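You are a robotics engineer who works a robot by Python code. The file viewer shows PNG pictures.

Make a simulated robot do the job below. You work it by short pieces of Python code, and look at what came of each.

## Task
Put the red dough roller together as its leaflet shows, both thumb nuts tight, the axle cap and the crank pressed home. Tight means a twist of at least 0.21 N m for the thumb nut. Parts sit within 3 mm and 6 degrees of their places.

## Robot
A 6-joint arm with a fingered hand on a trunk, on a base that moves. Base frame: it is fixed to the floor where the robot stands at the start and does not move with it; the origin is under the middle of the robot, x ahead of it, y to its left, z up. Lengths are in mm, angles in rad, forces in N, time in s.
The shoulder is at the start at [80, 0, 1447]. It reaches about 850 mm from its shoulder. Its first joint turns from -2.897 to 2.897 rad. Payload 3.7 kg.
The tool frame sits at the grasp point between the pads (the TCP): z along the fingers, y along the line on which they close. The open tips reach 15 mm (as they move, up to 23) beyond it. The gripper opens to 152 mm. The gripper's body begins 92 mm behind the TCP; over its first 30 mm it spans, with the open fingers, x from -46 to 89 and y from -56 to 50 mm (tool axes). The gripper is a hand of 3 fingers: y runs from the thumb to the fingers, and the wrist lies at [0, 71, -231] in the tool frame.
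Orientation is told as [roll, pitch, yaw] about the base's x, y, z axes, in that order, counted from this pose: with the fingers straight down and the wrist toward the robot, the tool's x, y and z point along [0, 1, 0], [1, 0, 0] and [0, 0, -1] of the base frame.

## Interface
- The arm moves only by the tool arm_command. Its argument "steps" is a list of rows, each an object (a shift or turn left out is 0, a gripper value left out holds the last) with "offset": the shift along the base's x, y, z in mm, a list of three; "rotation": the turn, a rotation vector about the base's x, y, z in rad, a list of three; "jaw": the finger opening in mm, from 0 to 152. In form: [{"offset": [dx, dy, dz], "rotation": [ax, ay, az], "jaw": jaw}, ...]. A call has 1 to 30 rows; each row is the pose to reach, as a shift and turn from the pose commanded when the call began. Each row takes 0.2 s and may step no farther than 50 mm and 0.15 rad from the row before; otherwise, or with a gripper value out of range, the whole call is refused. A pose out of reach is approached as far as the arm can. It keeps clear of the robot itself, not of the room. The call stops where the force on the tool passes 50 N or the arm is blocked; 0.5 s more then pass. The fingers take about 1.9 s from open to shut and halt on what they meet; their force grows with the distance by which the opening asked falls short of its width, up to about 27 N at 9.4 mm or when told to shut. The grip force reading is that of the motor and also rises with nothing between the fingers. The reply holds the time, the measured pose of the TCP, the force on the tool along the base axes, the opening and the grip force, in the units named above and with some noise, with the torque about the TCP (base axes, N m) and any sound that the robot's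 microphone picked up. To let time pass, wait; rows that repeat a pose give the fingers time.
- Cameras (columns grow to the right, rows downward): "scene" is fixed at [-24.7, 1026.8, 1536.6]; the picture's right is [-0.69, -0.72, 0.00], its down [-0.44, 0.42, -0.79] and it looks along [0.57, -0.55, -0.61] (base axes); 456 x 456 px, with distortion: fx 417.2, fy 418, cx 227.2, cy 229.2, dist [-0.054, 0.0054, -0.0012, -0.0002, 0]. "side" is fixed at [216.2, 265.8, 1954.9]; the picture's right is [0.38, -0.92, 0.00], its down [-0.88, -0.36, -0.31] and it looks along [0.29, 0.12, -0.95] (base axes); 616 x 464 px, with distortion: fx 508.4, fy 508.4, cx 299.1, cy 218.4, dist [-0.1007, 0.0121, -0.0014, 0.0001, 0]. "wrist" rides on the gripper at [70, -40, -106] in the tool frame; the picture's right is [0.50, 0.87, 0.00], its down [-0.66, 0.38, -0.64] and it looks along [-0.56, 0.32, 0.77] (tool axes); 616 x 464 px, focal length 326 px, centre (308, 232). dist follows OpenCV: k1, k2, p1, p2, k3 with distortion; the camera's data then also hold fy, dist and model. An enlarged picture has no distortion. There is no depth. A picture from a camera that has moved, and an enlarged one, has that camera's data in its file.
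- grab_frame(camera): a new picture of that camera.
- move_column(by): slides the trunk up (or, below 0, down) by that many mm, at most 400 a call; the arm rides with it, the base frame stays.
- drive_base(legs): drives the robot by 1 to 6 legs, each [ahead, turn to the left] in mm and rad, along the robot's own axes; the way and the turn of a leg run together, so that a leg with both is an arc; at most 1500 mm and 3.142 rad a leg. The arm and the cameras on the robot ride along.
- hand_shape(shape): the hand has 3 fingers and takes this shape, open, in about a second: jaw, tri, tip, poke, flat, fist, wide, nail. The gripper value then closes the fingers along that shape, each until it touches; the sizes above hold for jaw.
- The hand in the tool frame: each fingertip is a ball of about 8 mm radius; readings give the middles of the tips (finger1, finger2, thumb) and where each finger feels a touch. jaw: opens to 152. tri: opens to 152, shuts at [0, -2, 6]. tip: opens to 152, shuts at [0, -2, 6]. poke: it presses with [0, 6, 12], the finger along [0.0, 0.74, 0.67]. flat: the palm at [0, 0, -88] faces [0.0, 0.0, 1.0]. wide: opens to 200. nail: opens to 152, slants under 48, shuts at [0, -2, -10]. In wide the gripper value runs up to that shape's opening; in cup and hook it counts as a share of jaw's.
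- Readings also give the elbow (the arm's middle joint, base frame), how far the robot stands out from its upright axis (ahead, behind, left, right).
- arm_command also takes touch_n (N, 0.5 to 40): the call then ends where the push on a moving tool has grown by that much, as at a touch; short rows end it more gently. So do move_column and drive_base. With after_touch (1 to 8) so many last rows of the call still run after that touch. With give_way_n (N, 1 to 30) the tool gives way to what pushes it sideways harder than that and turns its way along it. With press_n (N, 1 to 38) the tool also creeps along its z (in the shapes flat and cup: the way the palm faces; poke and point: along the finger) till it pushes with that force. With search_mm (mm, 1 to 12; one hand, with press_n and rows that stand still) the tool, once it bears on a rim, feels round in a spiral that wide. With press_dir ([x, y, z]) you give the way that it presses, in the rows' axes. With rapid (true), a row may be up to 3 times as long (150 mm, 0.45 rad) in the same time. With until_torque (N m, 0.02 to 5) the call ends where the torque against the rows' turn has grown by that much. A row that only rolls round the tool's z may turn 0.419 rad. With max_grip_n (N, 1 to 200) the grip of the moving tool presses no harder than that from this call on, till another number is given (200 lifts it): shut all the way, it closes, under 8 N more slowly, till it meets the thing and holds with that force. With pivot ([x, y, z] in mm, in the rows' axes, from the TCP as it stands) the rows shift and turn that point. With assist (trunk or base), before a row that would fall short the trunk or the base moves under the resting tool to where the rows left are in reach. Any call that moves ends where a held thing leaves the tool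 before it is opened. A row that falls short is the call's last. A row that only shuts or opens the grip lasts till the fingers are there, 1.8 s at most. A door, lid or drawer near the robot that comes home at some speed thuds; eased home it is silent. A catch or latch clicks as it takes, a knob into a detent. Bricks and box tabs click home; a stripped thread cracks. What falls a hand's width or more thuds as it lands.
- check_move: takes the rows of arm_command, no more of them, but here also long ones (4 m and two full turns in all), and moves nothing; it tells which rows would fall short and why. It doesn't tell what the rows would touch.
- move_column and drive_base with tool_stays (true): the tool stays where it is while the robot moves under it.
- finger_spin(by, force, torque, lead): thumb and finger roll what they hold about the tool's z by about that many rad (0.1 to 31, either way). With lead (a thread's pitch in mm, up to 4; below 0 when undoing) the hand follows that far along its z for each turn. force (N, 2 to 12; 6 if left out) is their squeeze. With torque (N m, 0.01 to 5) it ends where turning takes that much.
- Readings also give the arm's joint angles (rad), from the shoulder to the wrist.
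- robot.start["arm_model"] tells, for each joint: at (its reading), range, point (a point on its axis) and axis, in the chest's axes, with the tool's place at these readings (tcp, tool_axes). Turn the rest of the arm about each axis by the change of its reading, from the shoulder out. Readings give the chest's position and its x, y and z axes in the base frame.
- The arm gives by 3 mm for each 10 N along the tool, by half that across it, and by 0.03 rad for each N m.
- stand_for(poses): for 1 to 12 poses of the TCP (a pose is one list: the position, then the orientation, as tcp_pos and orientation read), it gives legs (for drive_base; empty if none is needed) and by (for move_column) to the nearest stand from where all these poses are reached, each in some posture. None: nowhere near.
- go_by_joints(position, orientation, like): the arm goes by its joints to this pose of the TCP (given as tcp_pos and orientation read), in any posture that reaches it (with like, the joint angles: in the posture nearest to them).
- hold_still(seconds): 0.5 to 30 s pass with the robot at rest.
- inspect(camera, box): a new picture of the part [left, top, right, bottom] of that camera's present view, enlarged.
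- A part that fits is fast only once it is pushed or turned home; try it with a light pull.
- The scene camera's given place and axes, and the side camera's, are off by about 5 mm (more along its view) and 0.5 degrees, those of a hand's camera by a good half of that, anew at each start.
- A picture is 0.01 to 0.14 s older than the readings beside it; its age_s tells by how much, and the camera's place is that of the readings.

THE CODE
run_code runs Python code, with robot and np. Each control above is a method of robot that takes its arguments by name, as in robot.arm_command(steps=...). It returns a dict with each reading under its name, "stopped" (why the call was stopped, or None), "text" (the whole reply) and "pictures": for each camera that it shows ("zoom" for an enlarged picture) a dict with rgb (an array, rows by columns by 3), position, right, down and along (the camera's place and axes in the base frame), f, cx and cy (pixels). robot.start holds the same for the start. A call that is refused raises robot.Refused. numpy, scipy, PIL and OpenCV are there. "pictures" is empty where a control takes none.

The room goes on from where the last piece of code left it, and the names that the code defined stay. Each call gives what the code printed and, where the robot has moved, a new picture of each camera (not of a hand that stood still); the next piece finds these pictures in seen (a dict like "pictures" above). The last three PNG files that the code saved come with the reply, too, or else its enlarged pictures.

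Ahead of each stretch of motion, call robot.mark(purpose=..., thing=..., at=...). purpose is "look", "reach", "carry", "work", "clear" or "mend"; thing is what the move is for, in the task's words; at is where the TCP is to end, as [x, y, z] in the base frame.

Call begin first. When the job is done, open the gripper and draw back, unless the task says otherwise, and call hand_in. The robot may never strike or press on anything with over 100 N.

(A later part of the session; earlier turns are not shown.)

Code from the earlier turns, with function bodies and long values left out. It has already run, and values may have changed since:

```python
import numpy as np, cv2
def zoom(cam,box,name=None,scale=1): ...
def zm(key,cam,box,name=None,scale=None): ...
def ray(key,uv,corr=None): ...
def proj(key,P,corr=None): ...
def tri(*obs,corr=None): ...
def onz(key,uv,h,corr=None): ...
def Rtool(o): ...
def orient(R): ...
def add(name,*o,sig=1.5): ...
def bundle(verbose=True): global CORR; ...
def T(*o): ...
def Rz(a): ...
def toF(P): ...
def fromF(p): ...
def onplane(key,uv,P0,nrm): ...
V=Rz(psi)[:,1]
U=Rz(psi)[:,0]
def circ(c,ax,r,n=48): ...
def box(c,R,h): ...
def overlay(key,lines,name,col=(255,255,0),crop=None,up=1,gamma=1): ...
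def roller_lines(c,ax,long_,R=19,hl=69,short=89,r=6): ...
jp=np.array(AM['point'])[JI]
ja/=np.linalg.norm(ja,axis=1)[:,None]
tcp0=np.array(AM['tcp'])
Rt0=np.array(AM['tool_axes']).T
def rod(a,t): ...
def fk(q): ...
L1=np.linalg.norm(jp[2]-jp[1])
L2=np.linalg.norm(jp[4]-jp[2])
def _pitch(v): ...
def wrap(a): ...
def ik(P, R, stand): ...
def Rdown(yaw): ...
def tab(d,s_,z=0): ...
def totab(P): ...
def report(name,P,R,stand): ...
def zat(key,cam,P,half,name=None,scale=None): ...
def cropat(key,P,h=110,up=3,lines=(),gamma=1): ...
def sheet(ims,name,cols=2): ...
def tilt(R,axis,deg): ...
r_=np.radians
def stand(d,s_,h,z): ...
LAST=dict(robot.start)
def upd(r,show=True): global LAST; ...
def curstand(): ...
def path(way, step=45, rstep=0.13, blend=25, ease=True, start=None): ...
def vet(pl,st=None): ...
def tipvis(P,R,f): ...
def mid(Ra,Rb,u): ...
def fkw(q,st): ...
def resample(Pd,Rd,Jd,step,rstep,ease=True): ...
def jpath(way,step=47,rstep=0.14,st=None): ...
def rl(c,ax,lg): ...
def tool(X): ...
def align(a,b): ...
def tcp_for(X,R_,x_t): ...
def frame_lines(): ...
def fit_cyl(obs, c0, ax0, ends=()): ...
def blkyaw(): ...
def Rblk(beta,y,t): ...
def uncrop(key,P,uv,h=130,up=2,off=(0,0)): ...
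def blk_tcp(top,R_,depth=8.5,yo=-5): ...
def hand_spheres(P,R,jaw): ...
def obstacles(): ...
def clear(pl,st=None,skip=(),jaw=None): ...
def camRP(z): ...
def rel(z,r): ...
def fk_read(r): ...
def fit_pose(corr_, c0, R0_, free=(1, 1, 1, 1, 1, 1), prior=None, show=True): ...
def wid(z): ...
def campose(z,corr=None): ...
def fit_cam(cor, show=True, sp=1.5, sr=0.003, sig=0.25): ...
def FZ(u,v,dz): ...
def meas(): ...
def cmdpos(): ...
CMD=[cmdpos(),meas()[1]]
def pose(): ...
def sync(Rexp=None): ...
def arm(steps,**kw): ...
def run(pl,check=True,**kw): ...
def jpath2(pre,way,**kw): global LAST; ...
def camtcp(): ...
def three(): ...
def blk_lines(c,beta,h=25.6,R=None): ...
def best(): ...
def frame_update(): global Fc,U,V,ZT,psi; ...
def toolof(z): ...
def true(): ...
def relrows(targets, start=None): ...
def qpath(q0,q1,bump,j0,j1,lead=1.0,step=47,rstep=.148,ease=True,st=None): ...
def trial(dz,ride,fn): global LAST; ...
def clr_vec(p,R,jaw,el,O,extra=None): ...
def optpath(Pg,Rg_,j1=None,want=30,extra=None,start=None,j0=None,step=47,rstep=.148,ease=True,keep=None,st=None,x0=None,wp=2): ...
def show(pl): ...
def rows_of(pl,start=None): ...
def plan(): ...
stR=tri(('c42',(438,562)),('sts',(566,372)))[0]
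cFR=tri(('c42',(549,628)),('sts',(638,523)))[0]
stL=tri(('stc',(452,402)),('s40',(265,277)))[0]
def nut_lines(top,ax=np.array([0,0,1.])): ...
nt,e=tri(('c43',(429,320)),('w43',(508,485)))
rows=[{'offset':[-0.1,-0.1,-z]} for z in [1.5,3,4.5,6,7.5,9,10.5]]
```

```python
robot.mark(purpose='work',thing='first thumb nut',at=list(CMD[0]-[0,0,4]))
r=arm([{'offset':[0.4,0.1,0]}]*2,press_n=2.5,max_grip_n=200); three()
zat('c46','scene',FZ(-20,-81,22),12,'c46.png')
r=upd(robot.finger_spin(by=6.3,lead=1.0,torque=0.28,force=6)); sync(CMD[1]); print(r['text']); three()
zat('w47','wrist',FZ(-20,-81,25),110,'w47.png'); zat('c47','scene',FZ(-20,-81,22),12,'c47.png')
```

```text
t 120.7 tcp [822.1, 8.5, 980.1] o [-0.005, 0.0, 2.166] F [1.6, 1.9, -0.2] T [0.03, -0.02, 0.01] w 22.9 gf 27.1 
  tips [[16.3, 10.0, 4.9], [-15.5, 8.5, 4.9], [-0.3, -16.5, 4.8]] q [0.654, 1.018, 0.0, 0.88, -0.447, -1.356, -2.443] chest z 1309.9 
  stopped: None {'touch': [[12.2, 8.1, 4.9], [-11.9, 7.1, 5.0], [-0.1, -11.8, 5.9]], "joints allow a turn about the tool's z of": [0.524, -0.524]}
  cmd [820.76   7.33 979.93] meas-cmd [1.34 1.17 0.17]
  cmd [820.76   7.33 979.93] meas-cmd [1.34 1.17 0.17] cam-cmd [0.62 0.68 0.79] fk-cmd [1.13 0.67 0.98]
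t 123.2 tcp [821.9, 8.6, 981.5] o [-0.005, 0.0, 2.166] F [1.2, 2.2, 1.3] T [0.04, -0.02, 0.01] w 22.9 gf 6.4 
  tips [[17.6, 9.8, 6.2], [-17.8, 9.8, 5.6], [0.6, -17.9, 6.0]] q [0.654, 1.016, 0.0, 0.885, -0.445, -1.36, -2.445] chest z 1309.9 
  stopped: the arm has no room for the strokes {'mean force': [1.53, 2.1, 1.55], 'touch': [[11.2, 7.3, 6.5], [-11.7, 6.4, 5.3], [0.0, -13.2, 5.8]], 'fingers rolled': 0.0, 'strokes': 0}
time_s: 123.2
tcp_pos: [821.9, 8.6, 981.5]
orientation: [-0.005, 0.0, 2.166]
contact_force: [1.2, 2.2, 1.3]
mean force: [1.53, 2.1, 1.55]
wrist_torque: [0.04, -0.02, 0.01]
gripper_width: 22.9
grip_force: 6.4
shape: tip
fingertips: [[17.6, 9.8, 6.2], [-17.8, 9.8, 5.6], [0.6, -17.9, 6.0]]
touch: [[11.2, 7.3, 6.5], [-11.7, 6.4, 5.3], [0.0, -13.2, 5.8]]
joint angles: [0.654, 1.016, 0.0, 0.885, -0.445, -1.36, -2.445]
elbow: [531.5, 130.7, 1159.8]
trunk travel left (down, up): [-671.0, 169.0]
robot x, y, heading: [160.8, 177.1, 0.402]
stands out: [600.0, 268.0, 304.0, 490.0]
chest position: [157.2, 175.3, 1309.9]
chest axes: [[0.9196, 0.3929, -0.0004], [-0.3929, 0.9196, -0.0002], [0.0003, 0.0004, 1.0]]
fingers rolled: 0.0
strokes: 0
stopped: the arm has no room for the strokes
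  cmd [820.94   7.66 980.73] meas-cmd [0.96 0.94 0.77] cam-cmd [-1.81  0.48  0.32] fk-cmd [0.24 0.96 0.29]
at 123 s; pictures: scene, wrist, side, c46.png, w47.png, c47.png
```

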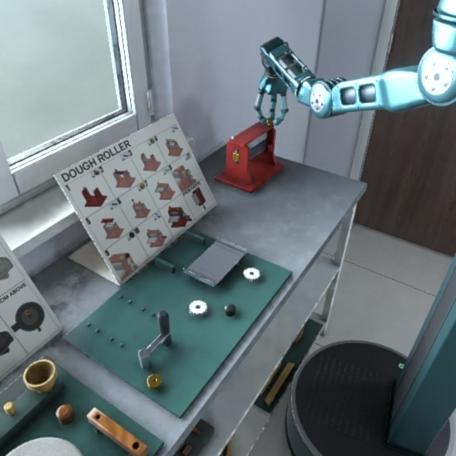

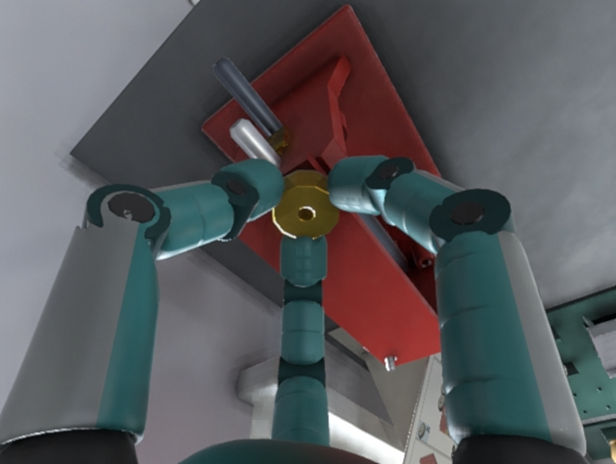

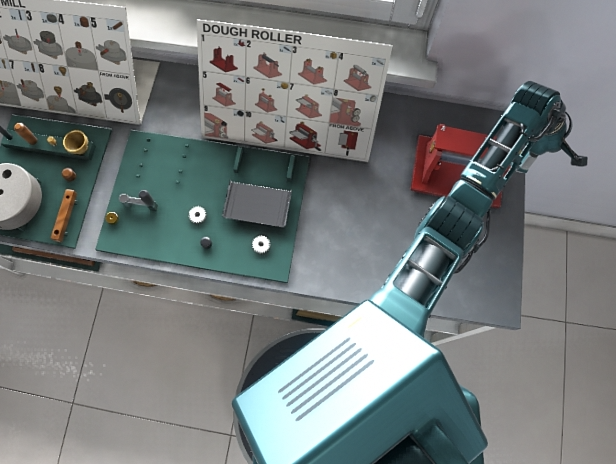

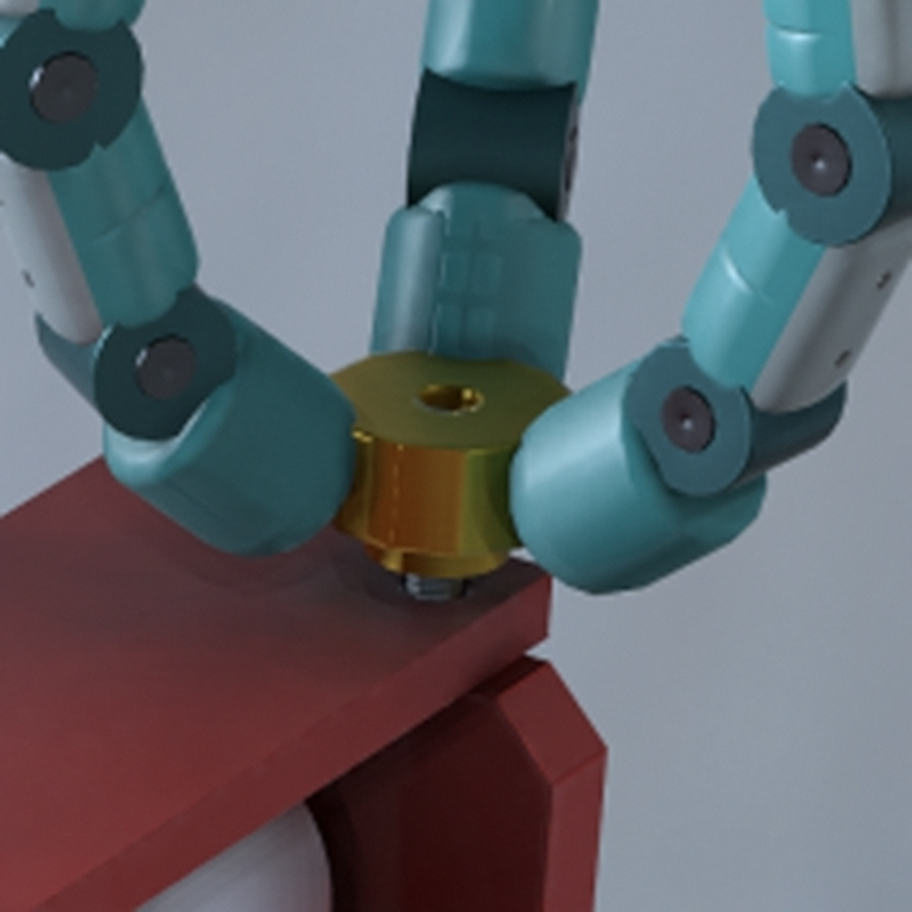

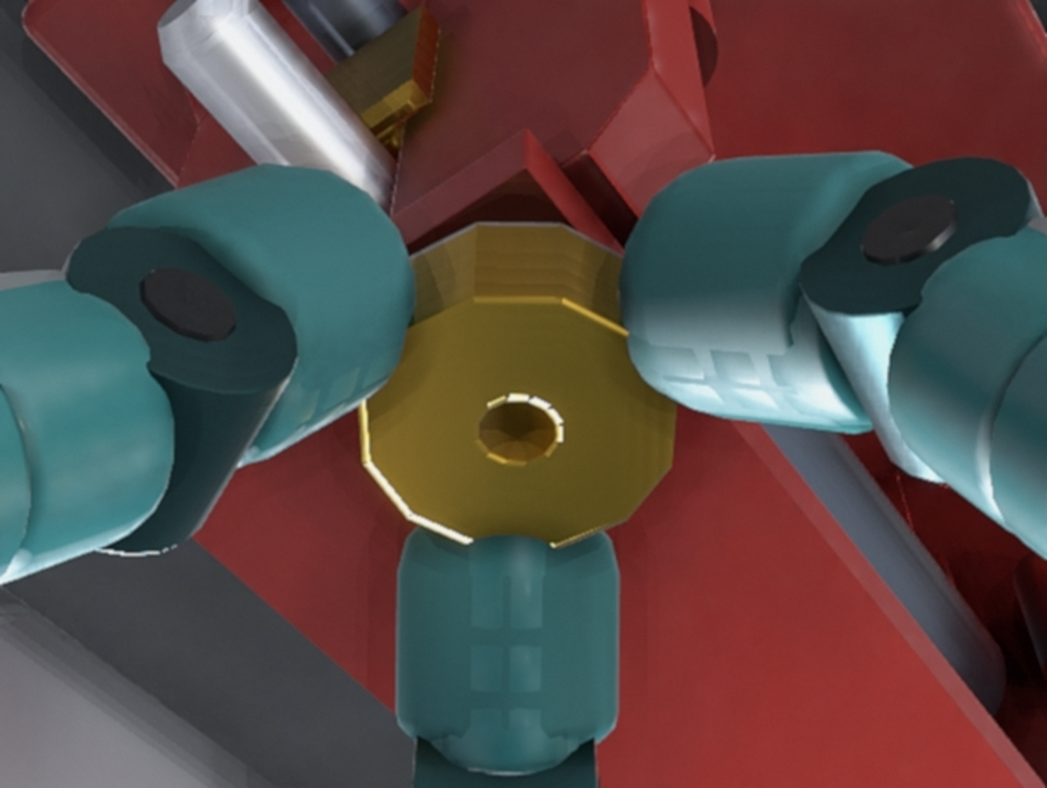

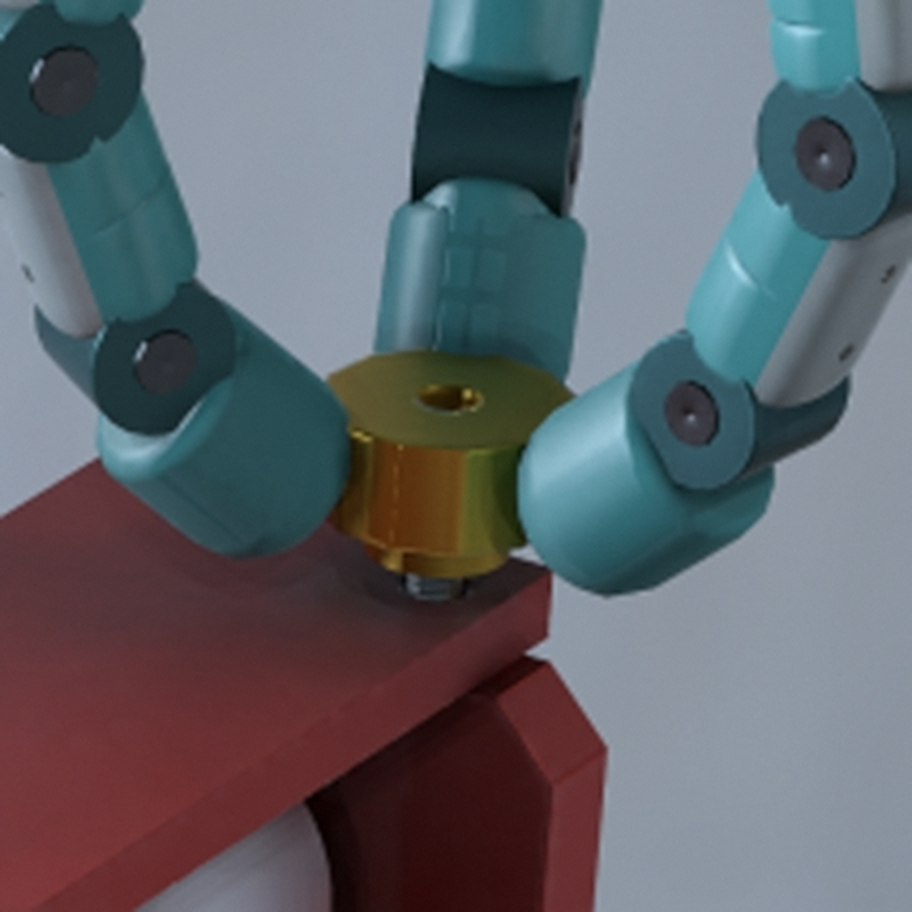

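```python
print('J7 axis in tool',Rt0.T@ja[5],'point',Rt0.T@(jp[5]-tcp0),'shoulder',jp[1],L1+L2)
P,R=pose(); st=curstand()
for zc in (1310,1250,1200):
  for h in (0,-15,-35):
    s_=(st[0],st[1],st[2]+r_(h),zc)
    for nme,X in (('R',P),('L',np.r_[stL[:2],P[2]])):
        ok=[y for y in range(0,200) if (lambda o,D: bool(o) and o[0][1]>0 and o[0][0][5]<0 and D<612)(*ik(X,Rdown(r_(y)),s_))]
        print(zc,h,nme,min(ok),max(ok),round(r_(max(ok)-min(ok)),2),end=' | ')
    print()
for sg in (1,-1):
    rows=[{'rotation':[0,0,-sg*a]} for a in np.arange(.4,.8,.04)]
    print(robot.check_move(steps=rows)['text'][:700])
```

```text
J7 axis in tool [ 0.   -0.64  0.77] point [   0.    25.7 -176.9] shoulder [79.9  0.1  0.1] 607.1580835186214
1310 0 R 95 153 1.01 | 1310 0 L 91 169 1.36 | 
1310 -15 R 87 155 1.19 | 1310 -15 L 88 170 1.43 | 
1310 -35 R 84 157 1.27 | 1310 -35 L 91 173 1.43 | 
1250 0 R 89 153 1.12 | 1250 0 L 85 168 1.45 | 
1250 -15 R 82 154 1.26 | 1250 -15 L 82 169 1.52 | 
1250 -35 R 79 156 1.34 | 1250 -35 L 86 172 1.5 | 
1200 0 R 88 152 1.12 | 1200 0 L 85 167 1.43 | 
1200 -15 R 81 153 1.26 | 1200 -15 L 81 169 1.54 | 
1200 -35 R 78 156 1.36 | 1200 -35 L 85 171 1.5 | 
would fall short: row 7, 8, 9, 10 (row 7: the arm is stretched; short by 3.0 mm and 0.07 rad; no clear posture reaches the last pose from here; it does with the base 100.0 mm ahead and 0.0 to the left; it does with the tool turned by [0.297, -0.419, 0.0] rad about the base axes; with assist the robot looks for a place from which the rows are in reach)
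fingertips at the last pose, as now bent (base frame): [[806.0, 20.0, 975.0], [839.0, 15.0, 975.0], [818.0, -10.0, 975.0]]
would fall short: row 6, 7, 8, 9, 10 (row 6: joint 6 at its end (1 is at the shoulder); short by 2.0 mm and 0.07 rad; the last pose is in reach with the trunk moved by 50.0 mm; with assist the robot looks for a place from which the rows are in reach)
fingertips at the last pose, as now bent (base frame): [[807.0, -7.0, 975.0], [815.0, 26.0, 975.0], [838.0, 4.0, 975.0]]
at 123 s; pictures: scene, wrist, side
```

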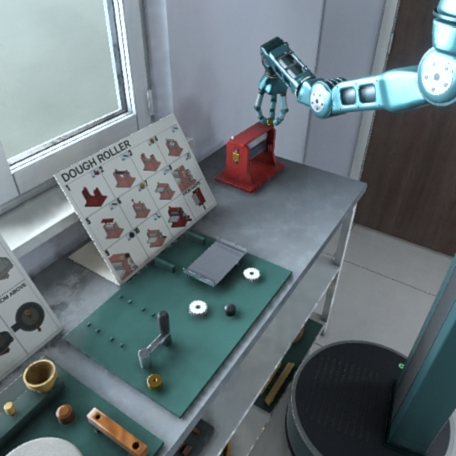

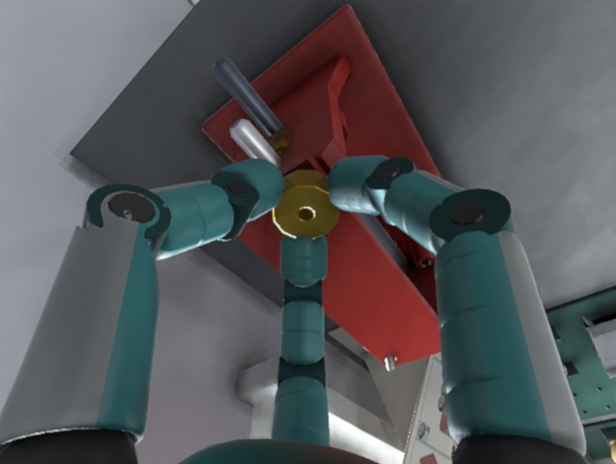

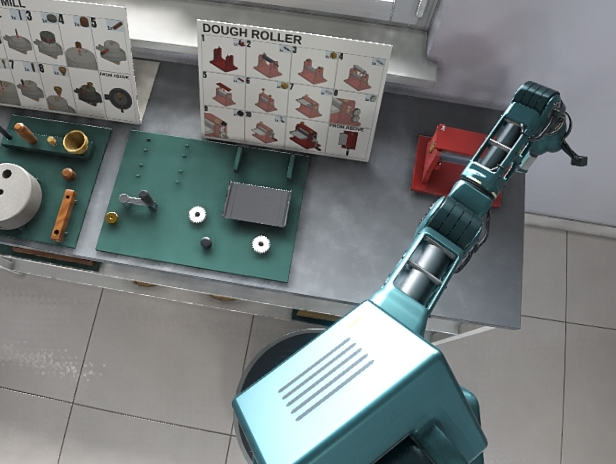

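```python
def roll(a,j=None,off=None,zt=None):
    zt=CMD[1][:,2] if zt is None else zt
    row={'rotation':(zt*a).round(5).tolist()}
    if off is not None: row['offset']=list(map(float,off))
    if j is not None: row['jaw']=j
    return row
h=r_(30); o=[0.2,0.3,0]
rows=[roll(0.1,off=o),roll(0.33,off=o),roll(h,off=o),roll(h,33,o),roll(h/3,33,o),roll(-h/3,33,o),roll(-h,33,o),roll(-h,12,o),roll(-h/3,12,o),roll(h/3,12,o),roll(h,12,o)]
r=arm(rows,max_grip_n=9); three()
zat('w48','wrist',FZ(-20,-81,25),110,'w48.png'); zat('c48','scene',FZ(-20,-81,22),12,'c48.png')
```

```text
t 128.8 tcp [821.7, 8.0, 980.8] o [-0.003, -0.005, 1.647] F [0.5, -0.8, -1.1] T [-0.02, 0.01, 0.0] w 22.8 gf 6.8 
  tips [[17.6, 9.8, 6.2], [-18.1, 9.6, 6.0], [-0.4, -18.4, 5.8]] q [0.621, 1.241, 0.0, 0.387, -0.665, -1.428, -1.834] chest z 1310.4 
  stopped: None {'touch': [[11.8, 7.0, 6.9], [-11.6, 6.4, 6.3], [-0.9, -12.6, 5.3]], "joints allow a turn about the tool's z of": [0.0, -1.047]}
  cmd [821.11   7.75 980.8 ] meas-cmd [0.59 0.25 0.  ]
  cmd [821.11   7.75 980.8 ] meas-cmd [0.59 0.25 0.  ] cam-cmd [-1.95  1.85 -0.18] fk-cmd [0.06 0.45 0.7 ]
at 129 s; pictures: scene, wrist, side, w48.png, c48.png
```

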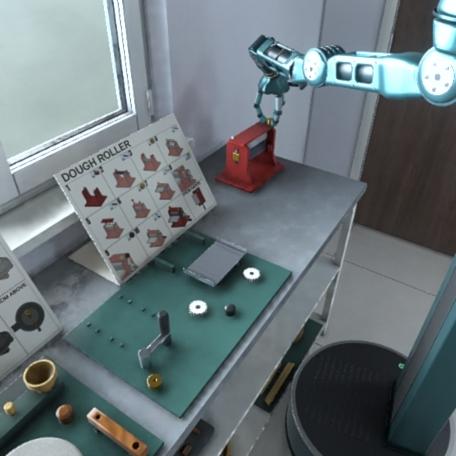

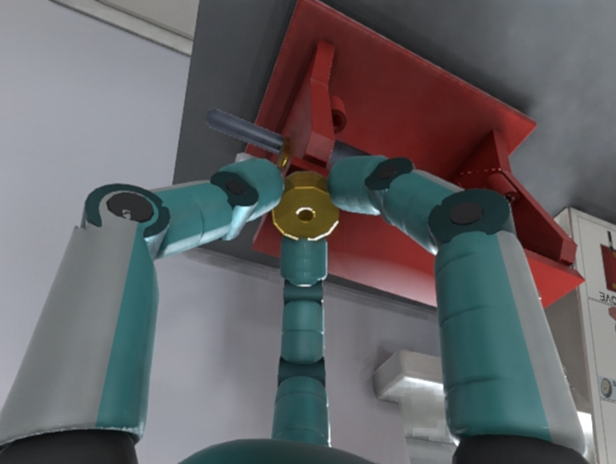

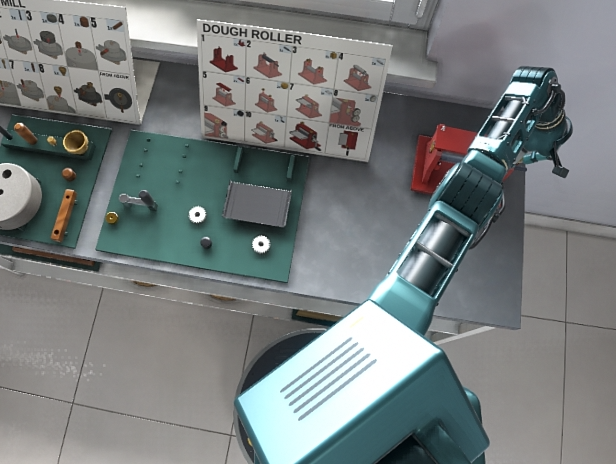

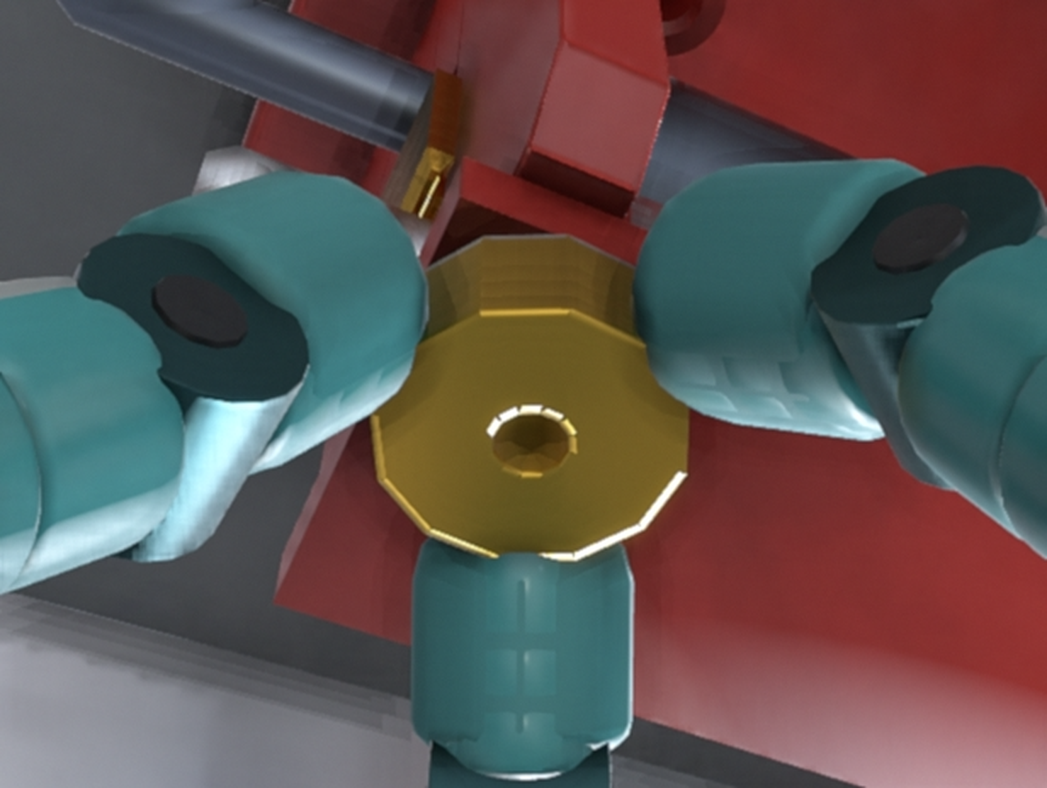

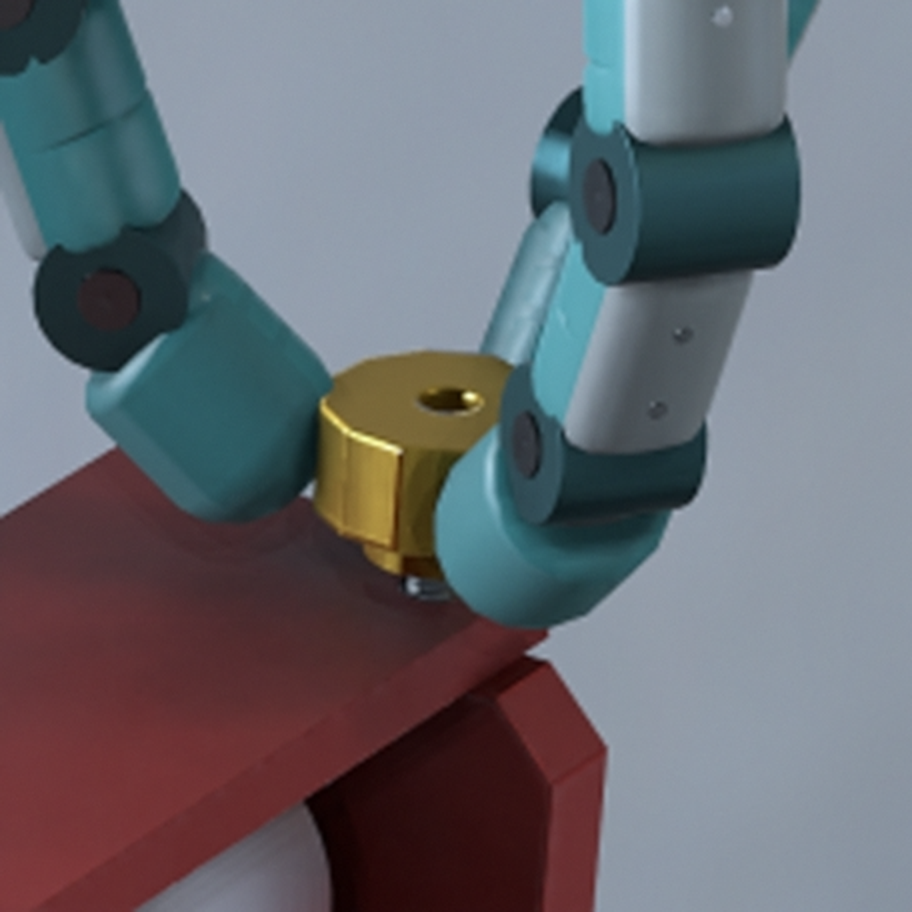

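```python
U3=np.array([U[0],U[1],0.]);V3=np.array([V[0],V[1],0.]);Z3=np.array([0,0,1.])
def Rins(el):
    y=-U3*np.cos(r_(el))+Z3*np.sin(r_(el)); return np.array([np.cross(y,V3),y,V3]).T
def FP(u,v,z): return fromF([u,v,z])
def marg(P,R,s_):
    o,D=ik(P,R,s_)
    if not o: return -9,D,None
    b=max(o,key=lambda t:t[1]); return b[1],D,b
for sb in (-20,-80,-140,-200):
  for h in (0,-30,-60,-90):
    line=[]
    for zc in (1050,1150,1250):
      s_=stand(-273,sb,h,zc)
      for el in (30,):
        ms=[marg(FP(0,v,z),Rins(el),s_) for v,z in ((-100,887),(-175,887),(-100,926))]
        line.append('z%d el%d m%.2f D%.0f J7 %s'%(zc,el,min(m[0] for m in ms),max(m[1] for m in ms),None if ms[0][2] is None else np.round(ms[0][2][0][3:],1)))
    print(sb,h,' | '.join(line))
```

```text
-20 0 z1050 el30 m-9.00 D685 J7 None | z1150 el30 m-9.00 D711 J7 None | z1250 el30 m-9.00 D749 J7 None
-20 -30 z1050 el30 m-9.00 D665 J7 None | z1150 el30 m-9.00 D692 J7 None | z1250 el30 m-9.00 D731 J7 None
-20 -60 z1050 el30 m-9.00 D668 J7 None | z1150 el30 m-9.00 D694 J7 None | z1250 el30 m-9.00 D733 J7 None
-20 -90 z1050 el30 m-9.00 D693 J7 None | z1150 el30 m-9.00 D718 J7 None | z1250 el30 m-9.00 D756 J7 None
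-80 0 z1050 el30 m-9.00 D645 J7 [ 1.2 -1.6 -2.6] | z1150 el30 m-9.00 D672 J7 None | z1250 el30 m-9.00 D712 J7 None
-80 -30 z1050 el30 m-9.00 D627 J7 [ 1.2 -1.5 -2.5] | z1150 el30 m-9.00 D655 J7 None | z1250 el30 m-9.00 D696 J7 None
-80 -60 z1050 el30 m-9.00 D633 J7 [ 1.2 -1.4 -2.6] | z1150 el30 m-9.00 D661 J7 None | z1250 el30 m-9.00 D701 J7 None
-80 -90 z1050 el30 m-9.00 D660 J7 None | z1150 el30 m-9.00 D686 J7 None | z1250 el30 m-9.00 D726 J7 None
-140 0 z1050 el30 m-9.00 D607 J7 [ 1.2 -1.6 -2.4] | z1150 el30 m-9.00 D636 J7 [ 1.2 -1.4 -2.7] | z1250 el30 m-9.00 D678 J7 None
-140 -30 z1050 el30 m0.46 D593 J7 [ 1.2 -1.5 -2.3] | z1150 el30 m-9.00 D622 J7 [ 1.2 -1.4 -2.6] | z1250 el30 m-9.00 D665 J7 None
-140 -60 z1050 el30 m0.39 D602 J7 [ 1.2 -1.4 -2.4] | z1150 el30 m-9.00 D631 J7 [ 1.3 -1.3 -2.7] | z1250 el30 m-9.00 D673 J7 None
-140 -90 z1050 el30 m-9.00 D631 J7 [ 1.2 -1.3 -2.6] | z1150 el30 m-9.00 D659 J7 None | z1250 el30 m-9.00 D700 J7 None
-200 0 z1050 el30 m0.44 D573 J7 [ 1.2 -1.5 -2.2] | z1150 el30 m0.19 D603 J7 [ 1.2 -1.4 -2.5] | z1250 el30 m-9.00 D648 J7 None
-200 -30 z1050 el30 m0.48 D562 J7 [ 1.1 -1.5 -2.2] | z1150 el30 m0.32 D593 J7 [ 1.2 -1.3 -2.5] | z1250 el30 m-9.00 D638 J7 None
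-200 -60 z1050 el30 m0.57 D575 J7 [ 1.1 -1.4 -2.2] | z1150 el30 m0.20 D605 J7 [ 1.2 -1.2 -2.5] | z1250 el30 m-9.00 D649 J7 None
-200 -90 z1050 el30 m0.28 D607 J7 [ 1.1 -1.3 -2.4] | z1150 el30 m-9.00 D635 J7 None | z1250 el30 m-9.00 D678 J7 None
at 129 s; pictures: none, as the robot has not moved
```

```python
ZTOOL=CMD[1][:,2].copy()
def strokes(n,A=r_(60),dz=-0.11,jo=32,jc=12,off=(0,0,0),**kw):
    rows=[]; o=np.array(off,float); m=int(np.ceil(A/0.40)); e=0.012
    for i in range(n):
        rows.append(roll(-e,jo,o))
        rows+=[roll(-e-(A-2*e)*(k+1)/m,jo,o) for k in range(m)]
        o=o+[0,0,dz]; rows.append(roll(-A,jc,o))
        rows+=[roll(-A+A*(k+1)/m,jc,o) for k in range(m)]
    return arm(rows,**kw)
def onaxis(key,uv,X):
    p,d=ray(key,uv); t=((X[:2]-p[:2])@d[:2])/(d[:2]@d[:2]); q=p+t*d; return round(q[2],2),(q[:2]-X[:2]).round(2)
print(onaxis('c47',(449,398),stR),onaxis('c48',(449,400),stR))
r=strokes(3); r=strokes(3)
zat('c49','scene',FZ(-20,-81,22),12,'c49.png')
```

```text
(np.float64(980.93), array([0.05, 0.04])) (np.float64(980.7), array([0.04, 0.03]))
t 135.4 tcp [820.6, 7.9, 980.3] o [-0.006, -0.002, 1.641] F [-1.6, 0.4, 0.1] T [0.01, 0.03, 0.04] w 22.9 gf 8.7 
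  tips [[17.6, 9.8, 6.2], [-17.4, 11.2, 6.5], [-0.4, -18.4, 5.8]] q [0.621, 1.241, 0.0, 0.384, -0.668, -1.428, -1.824] chest z 1309.2 
  stopped: None {'touch': [[11.2, 8.4, 6.2], [-12.6, 8.0, 5.5], [-1.3, -13.9, 5.1]], "joints allow a turn about the tool's z of": [0.0, -1.047]}
  cmd [821.29   7.58 980.63] meas-cmd [-0.69  0.32 -0.33]
t 142.3 tcp [820.9, 8.2, 980.3] o [0.0, -0.001, 1.644] F [-0.6, 2.3, -0.9] T [0.01, 0.01, 0.06] w 21.1 gf 7.5 
  tips [[17.6, 9.8, 6.2], [-17.7, 10.2, 6.1], [-0.4, -18.4, 5.8]] q [0.62, 1.237, 0.0, 0.391, -0.668, -1.429, -1.831] chest z 1310.3 
  stopped: None {'touch': [[10.6, 6.9, 6.1], [-12.4, 6.6, 5.8], [-0.4, -14.0, 5.9]], "joints allow a turn about the tool's z of": [0.0, -1.047]}
  cmd [821.27   7.58 980.23] meas-cmd [-0.37  0.62  0.07]
at 142 s; pictures: scene, wrist, side, c49.png
```

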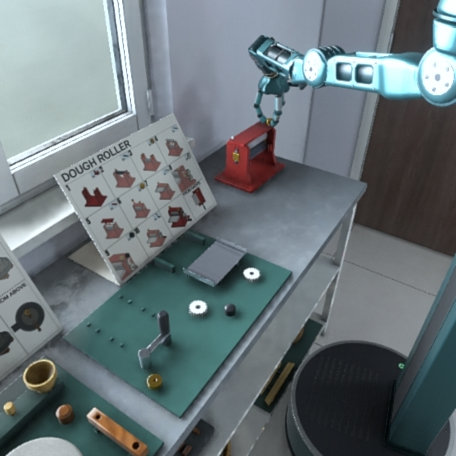

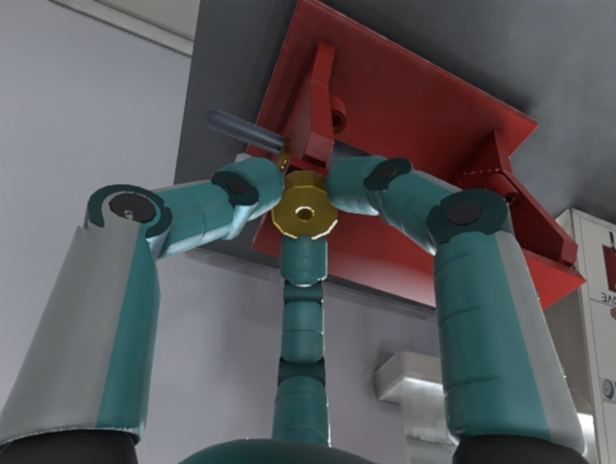

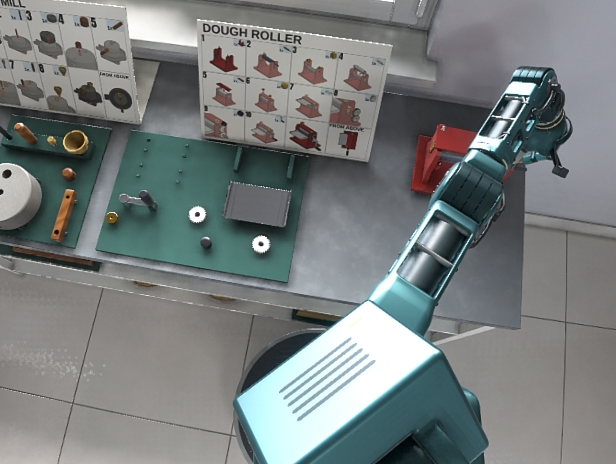

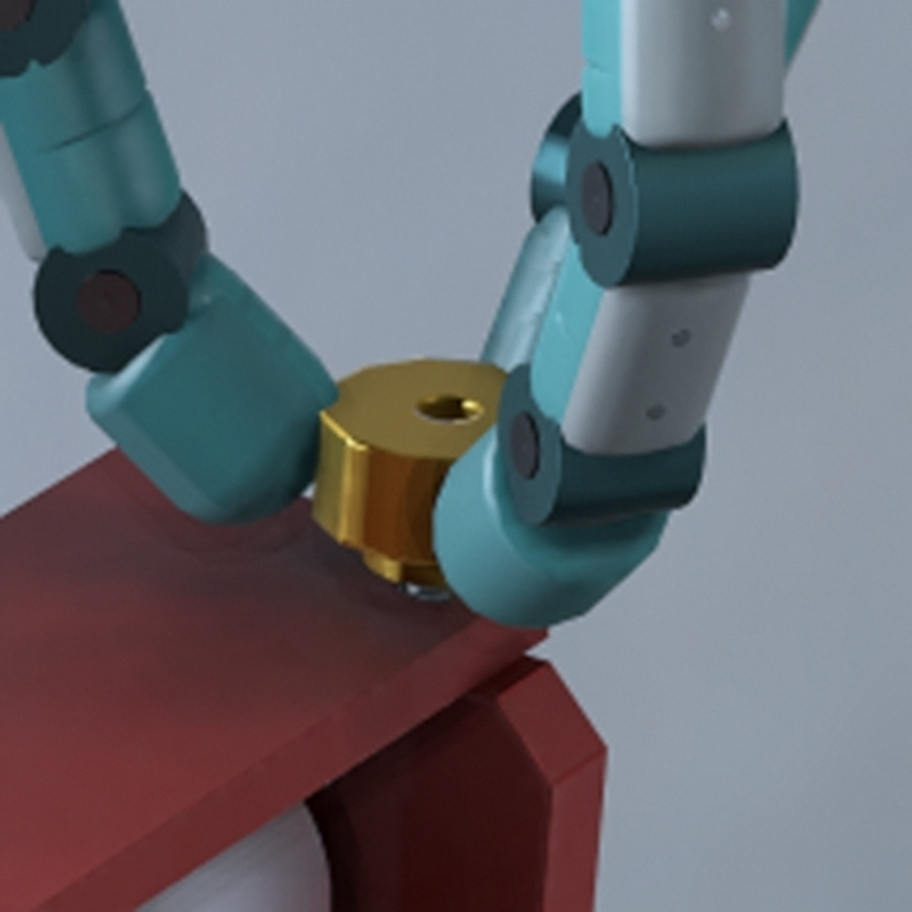

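```python
print(onaxis('c49',(448,408),stR))
for i in range(4):
    r=strokes(3,dz=-0.12)
    if r['stopped'] or r['wrist_torque'][2]>0.12: break
zat('c50','scene',FZ(-20,-81,22),12,'c50.png')
```

```text
(np.float64(979.8), array([0.07, 0.06]))
t 148.9 tcp [820.1, 9.1, 979.9] o [0.003, -0.004, 1.641] F [-1.7, -0.7, 1.4] T [0.01, 0.0, 0.02] w 21.0 gf 9.3 
  tips [[15.8, 9.0, 5.6], [-19.1, 11.4, 6.2], [-0.4, -18.4, 5.8]] q [0.62, 1.248, 0.0, 0.365, -0.67, -1.422, -1.822] chest z 1310.1 
  stopped: None {'touch': [[9.9, 6.8, 6.0], [-14.4, 7.1, 7.0], [-1.5, -15.1, 6.0]], "joints allow a turn about the tool's z of": [0.0, -1.047]}
  cmd [820.84   7.43 979.33] meas-cmd [-0.74  1.67  0.57]
t 155.7 tcp [820.2, 9.3, 981.3] o [-0.002, -0.004, 1.636] F [-2.6, 1.4, 0.3] T [-0.04, -0.02, 0.0] w 23.9 gf 9.2 
  tips [[15.8, 9.0, 5.6], [-17.8, 10.1, 6.1], [0.1, -19.2, 5.4]] q [0.62, 1.279, 0.0, 0.295, -0.672, -1.395, -1.792] chest z 1309.1 
  stopped: None {'touch': [[11.3, 5.9, 6.2], [-12.2, 8.5, 5.9], [-1.6, -14.3, 6.6]], "joints allow a turn about the tool's z of": [0.0, -1.047]}
  cmd [821.09   7.44 979.1 ] meas-cmd [-0.89  1.86  2.2 ]
t 163.2 tcp [820.5, 7.6, 980.3] o [-0.003, -0.003, 1.641] F [0.0, 1.1, 0.1] T [0.05, -0.02, 0.04] w 22.1 gf 6.3 
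  tips [[16.7, 10.0, 6.2], [-18.0, 10.5, 7.4], [-0.2, -19.7, 5.7]] q [0.621, 1.271, 0.0, 0.314, -0.672, -1.396, -1.801] chest z 1309.1 
  stopped: None {'touch': [[10.8, 7.8, 5.7], [-13.2, 6.9, 6.8], [1.0, -13.1, 5.5]], "joints allow a turn about the tool's z of": [0.0, -1.047]}
  cmd [820.9    7.81 979.1 ] meas-cmd [-0.4  -0.21  1.2 ]
t 170.5 tcp [821.0, 7.7, 979.0] o [-0.001, -0.009, 1.64] F [-1.2, 0.5, 0.4] T [0.02, 0.03, 0.03] w 23.5 gf 5.8 
  tips [[16.7, 10.0, 6.2], [-18.4, 9.8, 6.1], [-0.2, -19.7, 5.7]] q [0.621, 1.281, 0.0, 0.29, -0.668, -1.389, -1.794] chest z 1309.0 
  stopped: None {'touch': [[12.3, 7.4, 4.9], [-12.7, 7.2, 6.5], [0.0, -12.9, 6.3]], "joints allow a turn about the tool's z of": [0.0, -1.047]}
  cmd [820.77   8.   978.6 ] meas-cmd [ 0.23 -0.3   0.4 ]
at 171 s; pictures: scene, wrist, side, c50.png
```

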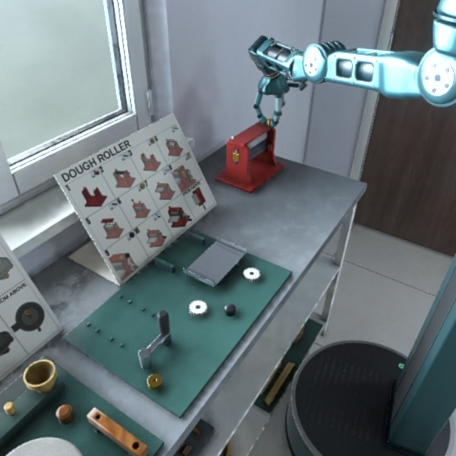

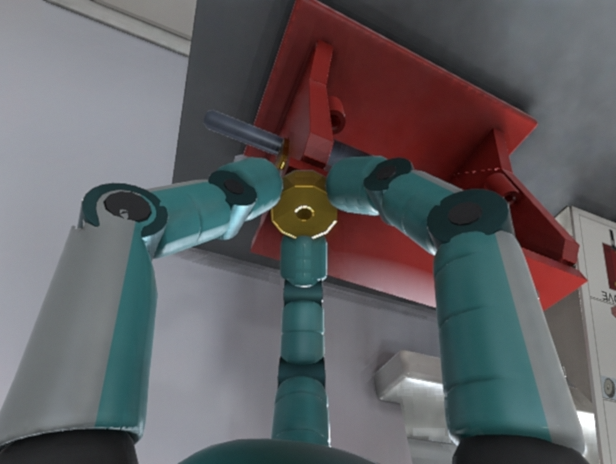

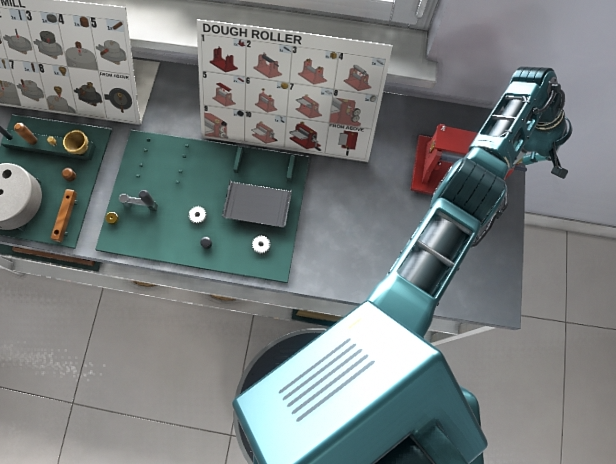

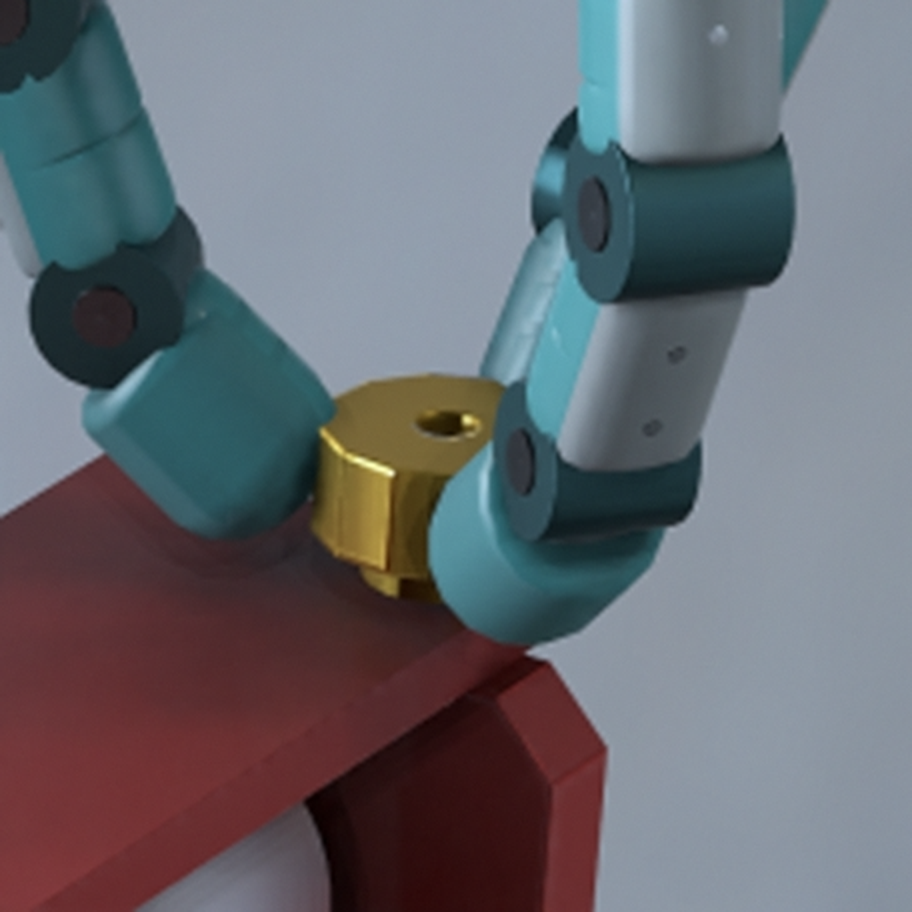

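```python
print(onaxis('c50',(446,423),stR))
r=strokes(3,dz=-0.08); 
if r['wrist_torque'][2]<0.12: r=strokes(2,dz=-0.08)
zat('c51','scene',FZ(-20,-81,22),12,'c51.png')
```

```text
(np.float64(978.09), array([0.14, 0.12]))
t 177.8 tcp [820.9, 7.4, 978.5] o [-0.005, -0.005, 1.646] F [-2.7, 0.1, -0.3] T [0.04, 0.01, 0.01] w 23.9 gf 6.9 
  tips [[16.7, 10.0, 6.2], [-18.4, 9.8, 6.1], [-0.2, -19.7, 5.7]] q [0.621, 1.29, 0.0, 0.239, -0.677, -1.349, -1.768] chest z 1316.3 
  stopped: None {'touch': [[11.7, 8.6, 6.2], [-12.5, 6.8, 5.8], [-0.3, -12.7, 6.2]], "joints allow a turn about the tool's z of": [0.0, 0.0]}
  cmd [820.74   8.02 978.4 ] meas-cmd [ 0.16 -0.62  0.1 ]
t 183.6 tcp [821.8, 8.5, 979.0] o [0.001, -0.004, 1.639] F [0.4, 3.0, 0.2] T [0.05, 0.0, 0.02] w 28.4 gf 9.6 
  tips [[15.9, 10.0, 4.5], [-18.5, 9.4, 4.7], [-0.1, -19.5, 5.0]] q [0.621, 1.326, 0.0, 0.175, -0.682, -1.335, -1.747] chest z 1311.3 
  stopped: None {'touch': [[10.7, 5.9, 5.2], [-13.0, 6.8, 4.4], [-0.3, -12.8, 4.4]], "joints allow a turn about the tool's z of": [0.0, 0.0]}
  cmd [820.84   8.09 977.93] meas-cmd [0.96 0.41 1.07]
at 184 s; pictures: scene, wrist, side, c51.png
```

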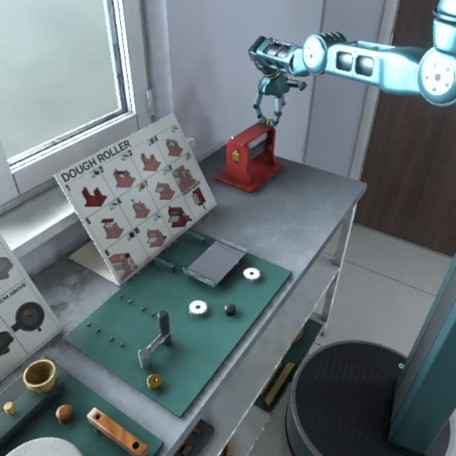

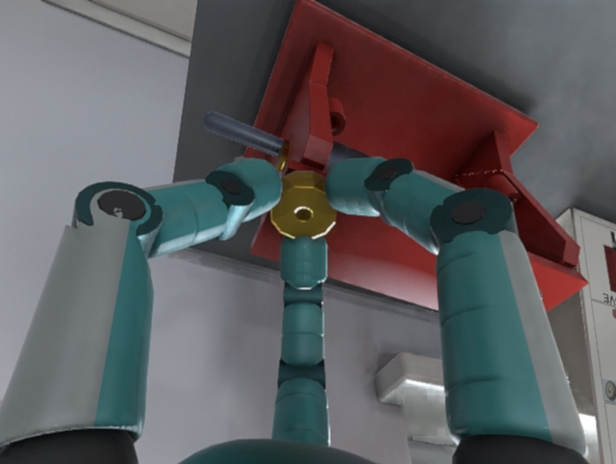

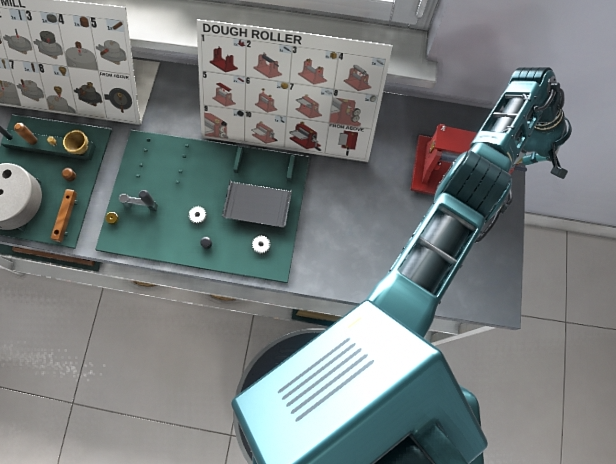

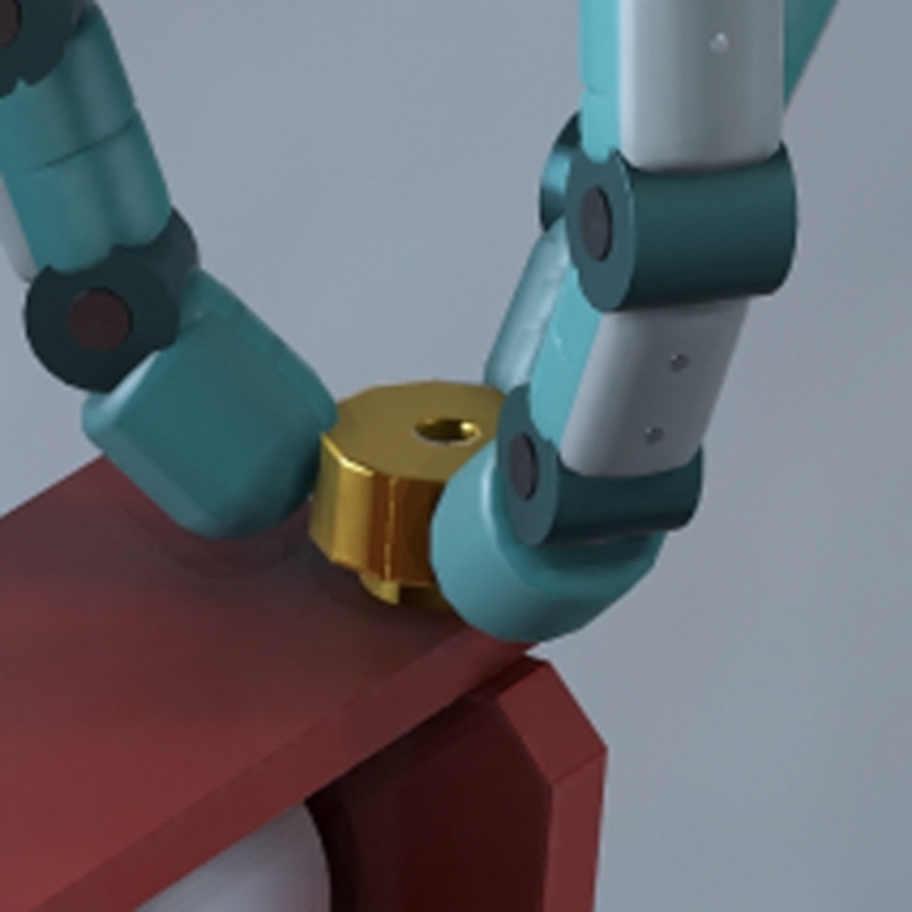

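```python
print(onaxis('c51',(446,430),stR), LAST['robot x, y, heading'])
def back(A,jo=32,jc=12,off=(0,0,0),**kw):
    m=int(np.ceil(A/0.36)); e=.012; o=np.array(off,float)
    return arm([roll(-e,jo,o)]+[roll(-e-(A-2*e)*(k+1)/m,jo,o) for k in range(m)]+[roll(-A,jc,o)],**kw)
def fwd(A,step,tq,**kw):
    m=int(np.ceil(A/step)); return arm([roll(A*(k+1)/m) for k in range(m)],until_torque=tq,**kw)
r=back(r_(58),off=(0,0.2,0)); 
for i in range(3):
    r=fwd(r_(50),0.15,0.10)
    if r['stopped'] or r['wrist_torque'][2]>0.1: break
    if i<2: r=back(r_(50))
zat('c52','scene',FZ(-20,-81,22),12,'c52.png')
```

```text
(np.float64(977.3), array([0.09, 0.08])) [160.8, 177.1, 0.402]
t 185.9 tcp [823.1, 7.2, 978.1] o [-0.007, -0.001, 2.657] F [1.6, 0.0, -0.2] T [-0.01, -0.04, -0.03] w 23.3 gf 6.3 
  tips [[16.3, 9.9, 6.3], [-18.3, 11.7, 5.7], [0.6, -18.4, 6.4]] q [0.712, 0.951, 0.0, 1.016, -0.112, -1.278, -2.967] chest z 1309.9 
  stopped: None {'touch': [[12.0, 7.0, 5.7], [-12.3, 7.0, 6.2], [-0.4, -11.7, 6.1]], "joints allow a turn about the tool's z of": [0.873, 0.0]}
  cmd [821.05   7.85 978.33] meas-cmd [ 2.05 -0.65 -0.23]
t 188.3 tcp [821.3, 7.5, 977.7] o [-0.003, 0.001, 1.778] F [-0.9, 1.0, 2.3] T [0.01, 0.0, 0.06] w 22.2 gf 6.8 
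  tips [[16.3, 9.9, 6.3], [-17.7, 9.8, 6.1], [0.6, -18.4, 6.4]] q [0.625, 1.15, 0.0, 0.574, -0.632, -1.421, -2.002] chest z 1310.4 
  stopped: None {'touch': [[11.8, 7.2, 5.8], [-12.8, 6.4, 5.3], [-0.4, -11.5, 6.3]], "joints allow a turn about the tool's z of": [0.0, -0.873]}
  cmd [821.08   8.26 978.47] meas-cmd [ 0.22 -0.76 -0.77]
t 189.8 tcp [820.2, 8.3, 978.1] o [0.0, -0.003, 2.657] F [0.5, -0.6, -0.5] T [-0.01, 0.01, -0.02] w 23.7 gf 6.3 
  tips [[17.1, 10.4, 6.7], [-18.5, 10.5, 6.4], [0.0, -22.2, 7.1]] q [0.709, 0.948, 0.0, 1.023, -0.12, -1.283, -2.969] chest z 1310.4 
  stopped: None {'touch': [[9.7, 7.9, 6.5], [-14.1, 5.6, 5.8], [-0.8, -14.0, 7.0]], "joints allow a turn about the tool's z of": [0.873, 0.0]}
  cmd [821.08   8.31 978.27] meas-cmd [-0.88 -0.01 -0.17]
t 191.5 tcp [820.6, 7.6, 977.3] o [-0.002, -0.002, 1.775] F [-2.2, 1.7, 1.3] T [0.03, 0.01, 0.01] w 21.7 gf 9.6 
  tips [[17.1, 10.2, 5.6], [-18.0, 9.9, 8.0], [0.3, -18.9, 6.1]] q [0.627, 1.154, 0.0, 0.565, -0.628, -1.422, -1.997] chest z 1310.4 
  stopped: None {'touch': [[11.2, 8.8, 6.4], [-13.8, 6.9, 6.4], [-0.4, -12.9, 6.2]], "joints allow a turn about the tool's z of": [0.0, -0.873]}
  cmd [821.21   7.95 978.43] meas-cmd [-0.61 -0.35 -1.13]
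t 193.0 tcp [821.3, 8.9, 977.4] o [-0.001, -0.003, 2.656] F [0.5, 0.2, 0.1] T [-0.01, 0.02, -0.03] w 23.7 gf 9.0 
  tips [[17.1, 10.2, 5.6], [-17.9, 10.2, 5.8], [0.1, -20.3, 5.5]] q [0.707, 0.951, 0.0, 1.011, -0.119, -1.278, -2.967] chest z 1310.4 
  stopped: None {'touch': [[11.8, 6.4, 6.1], [-12.1, 8.0, 5.9], [-1.4, -14.0, 5.9]], "joints allow a turn about the tool's z of": [0.873, 0.0]}
  cmd [821.13   8.1  977.83] meas-cmd [ 0.17  0.8  -0.43]
t 195.2 tcp [821.1, 8.7, 977.3] o [-0.004, -0.003, 1.787] F [-0.2, 1.1, -1.2] T [0.0, 0.01, 0.05] w 23.8 gf 9.2 
  tips [[17.1, 10.2, 5.6], [-17.9, 10.2, 5.8], [-0.1, -19.2, 7.0]] q [0.627, 1.141, 0.0, 0.593, -0.625, -1.426, -2.014] chest z 1312.0 
  stopped: None {'touch': [[11.7, 5.8, 5.9], [-11.9, 7.5, 6.4], [-1.1, -14.1, 6.6]], "joints allow a turn about the tool's z of": [0.0, -0.873]}
  cmd [821.11   7.92 978.33] meas-cmd [-0.01  0.78 -1.03]
at 195 s; pictures: scene, wrist, side, c52.png
```

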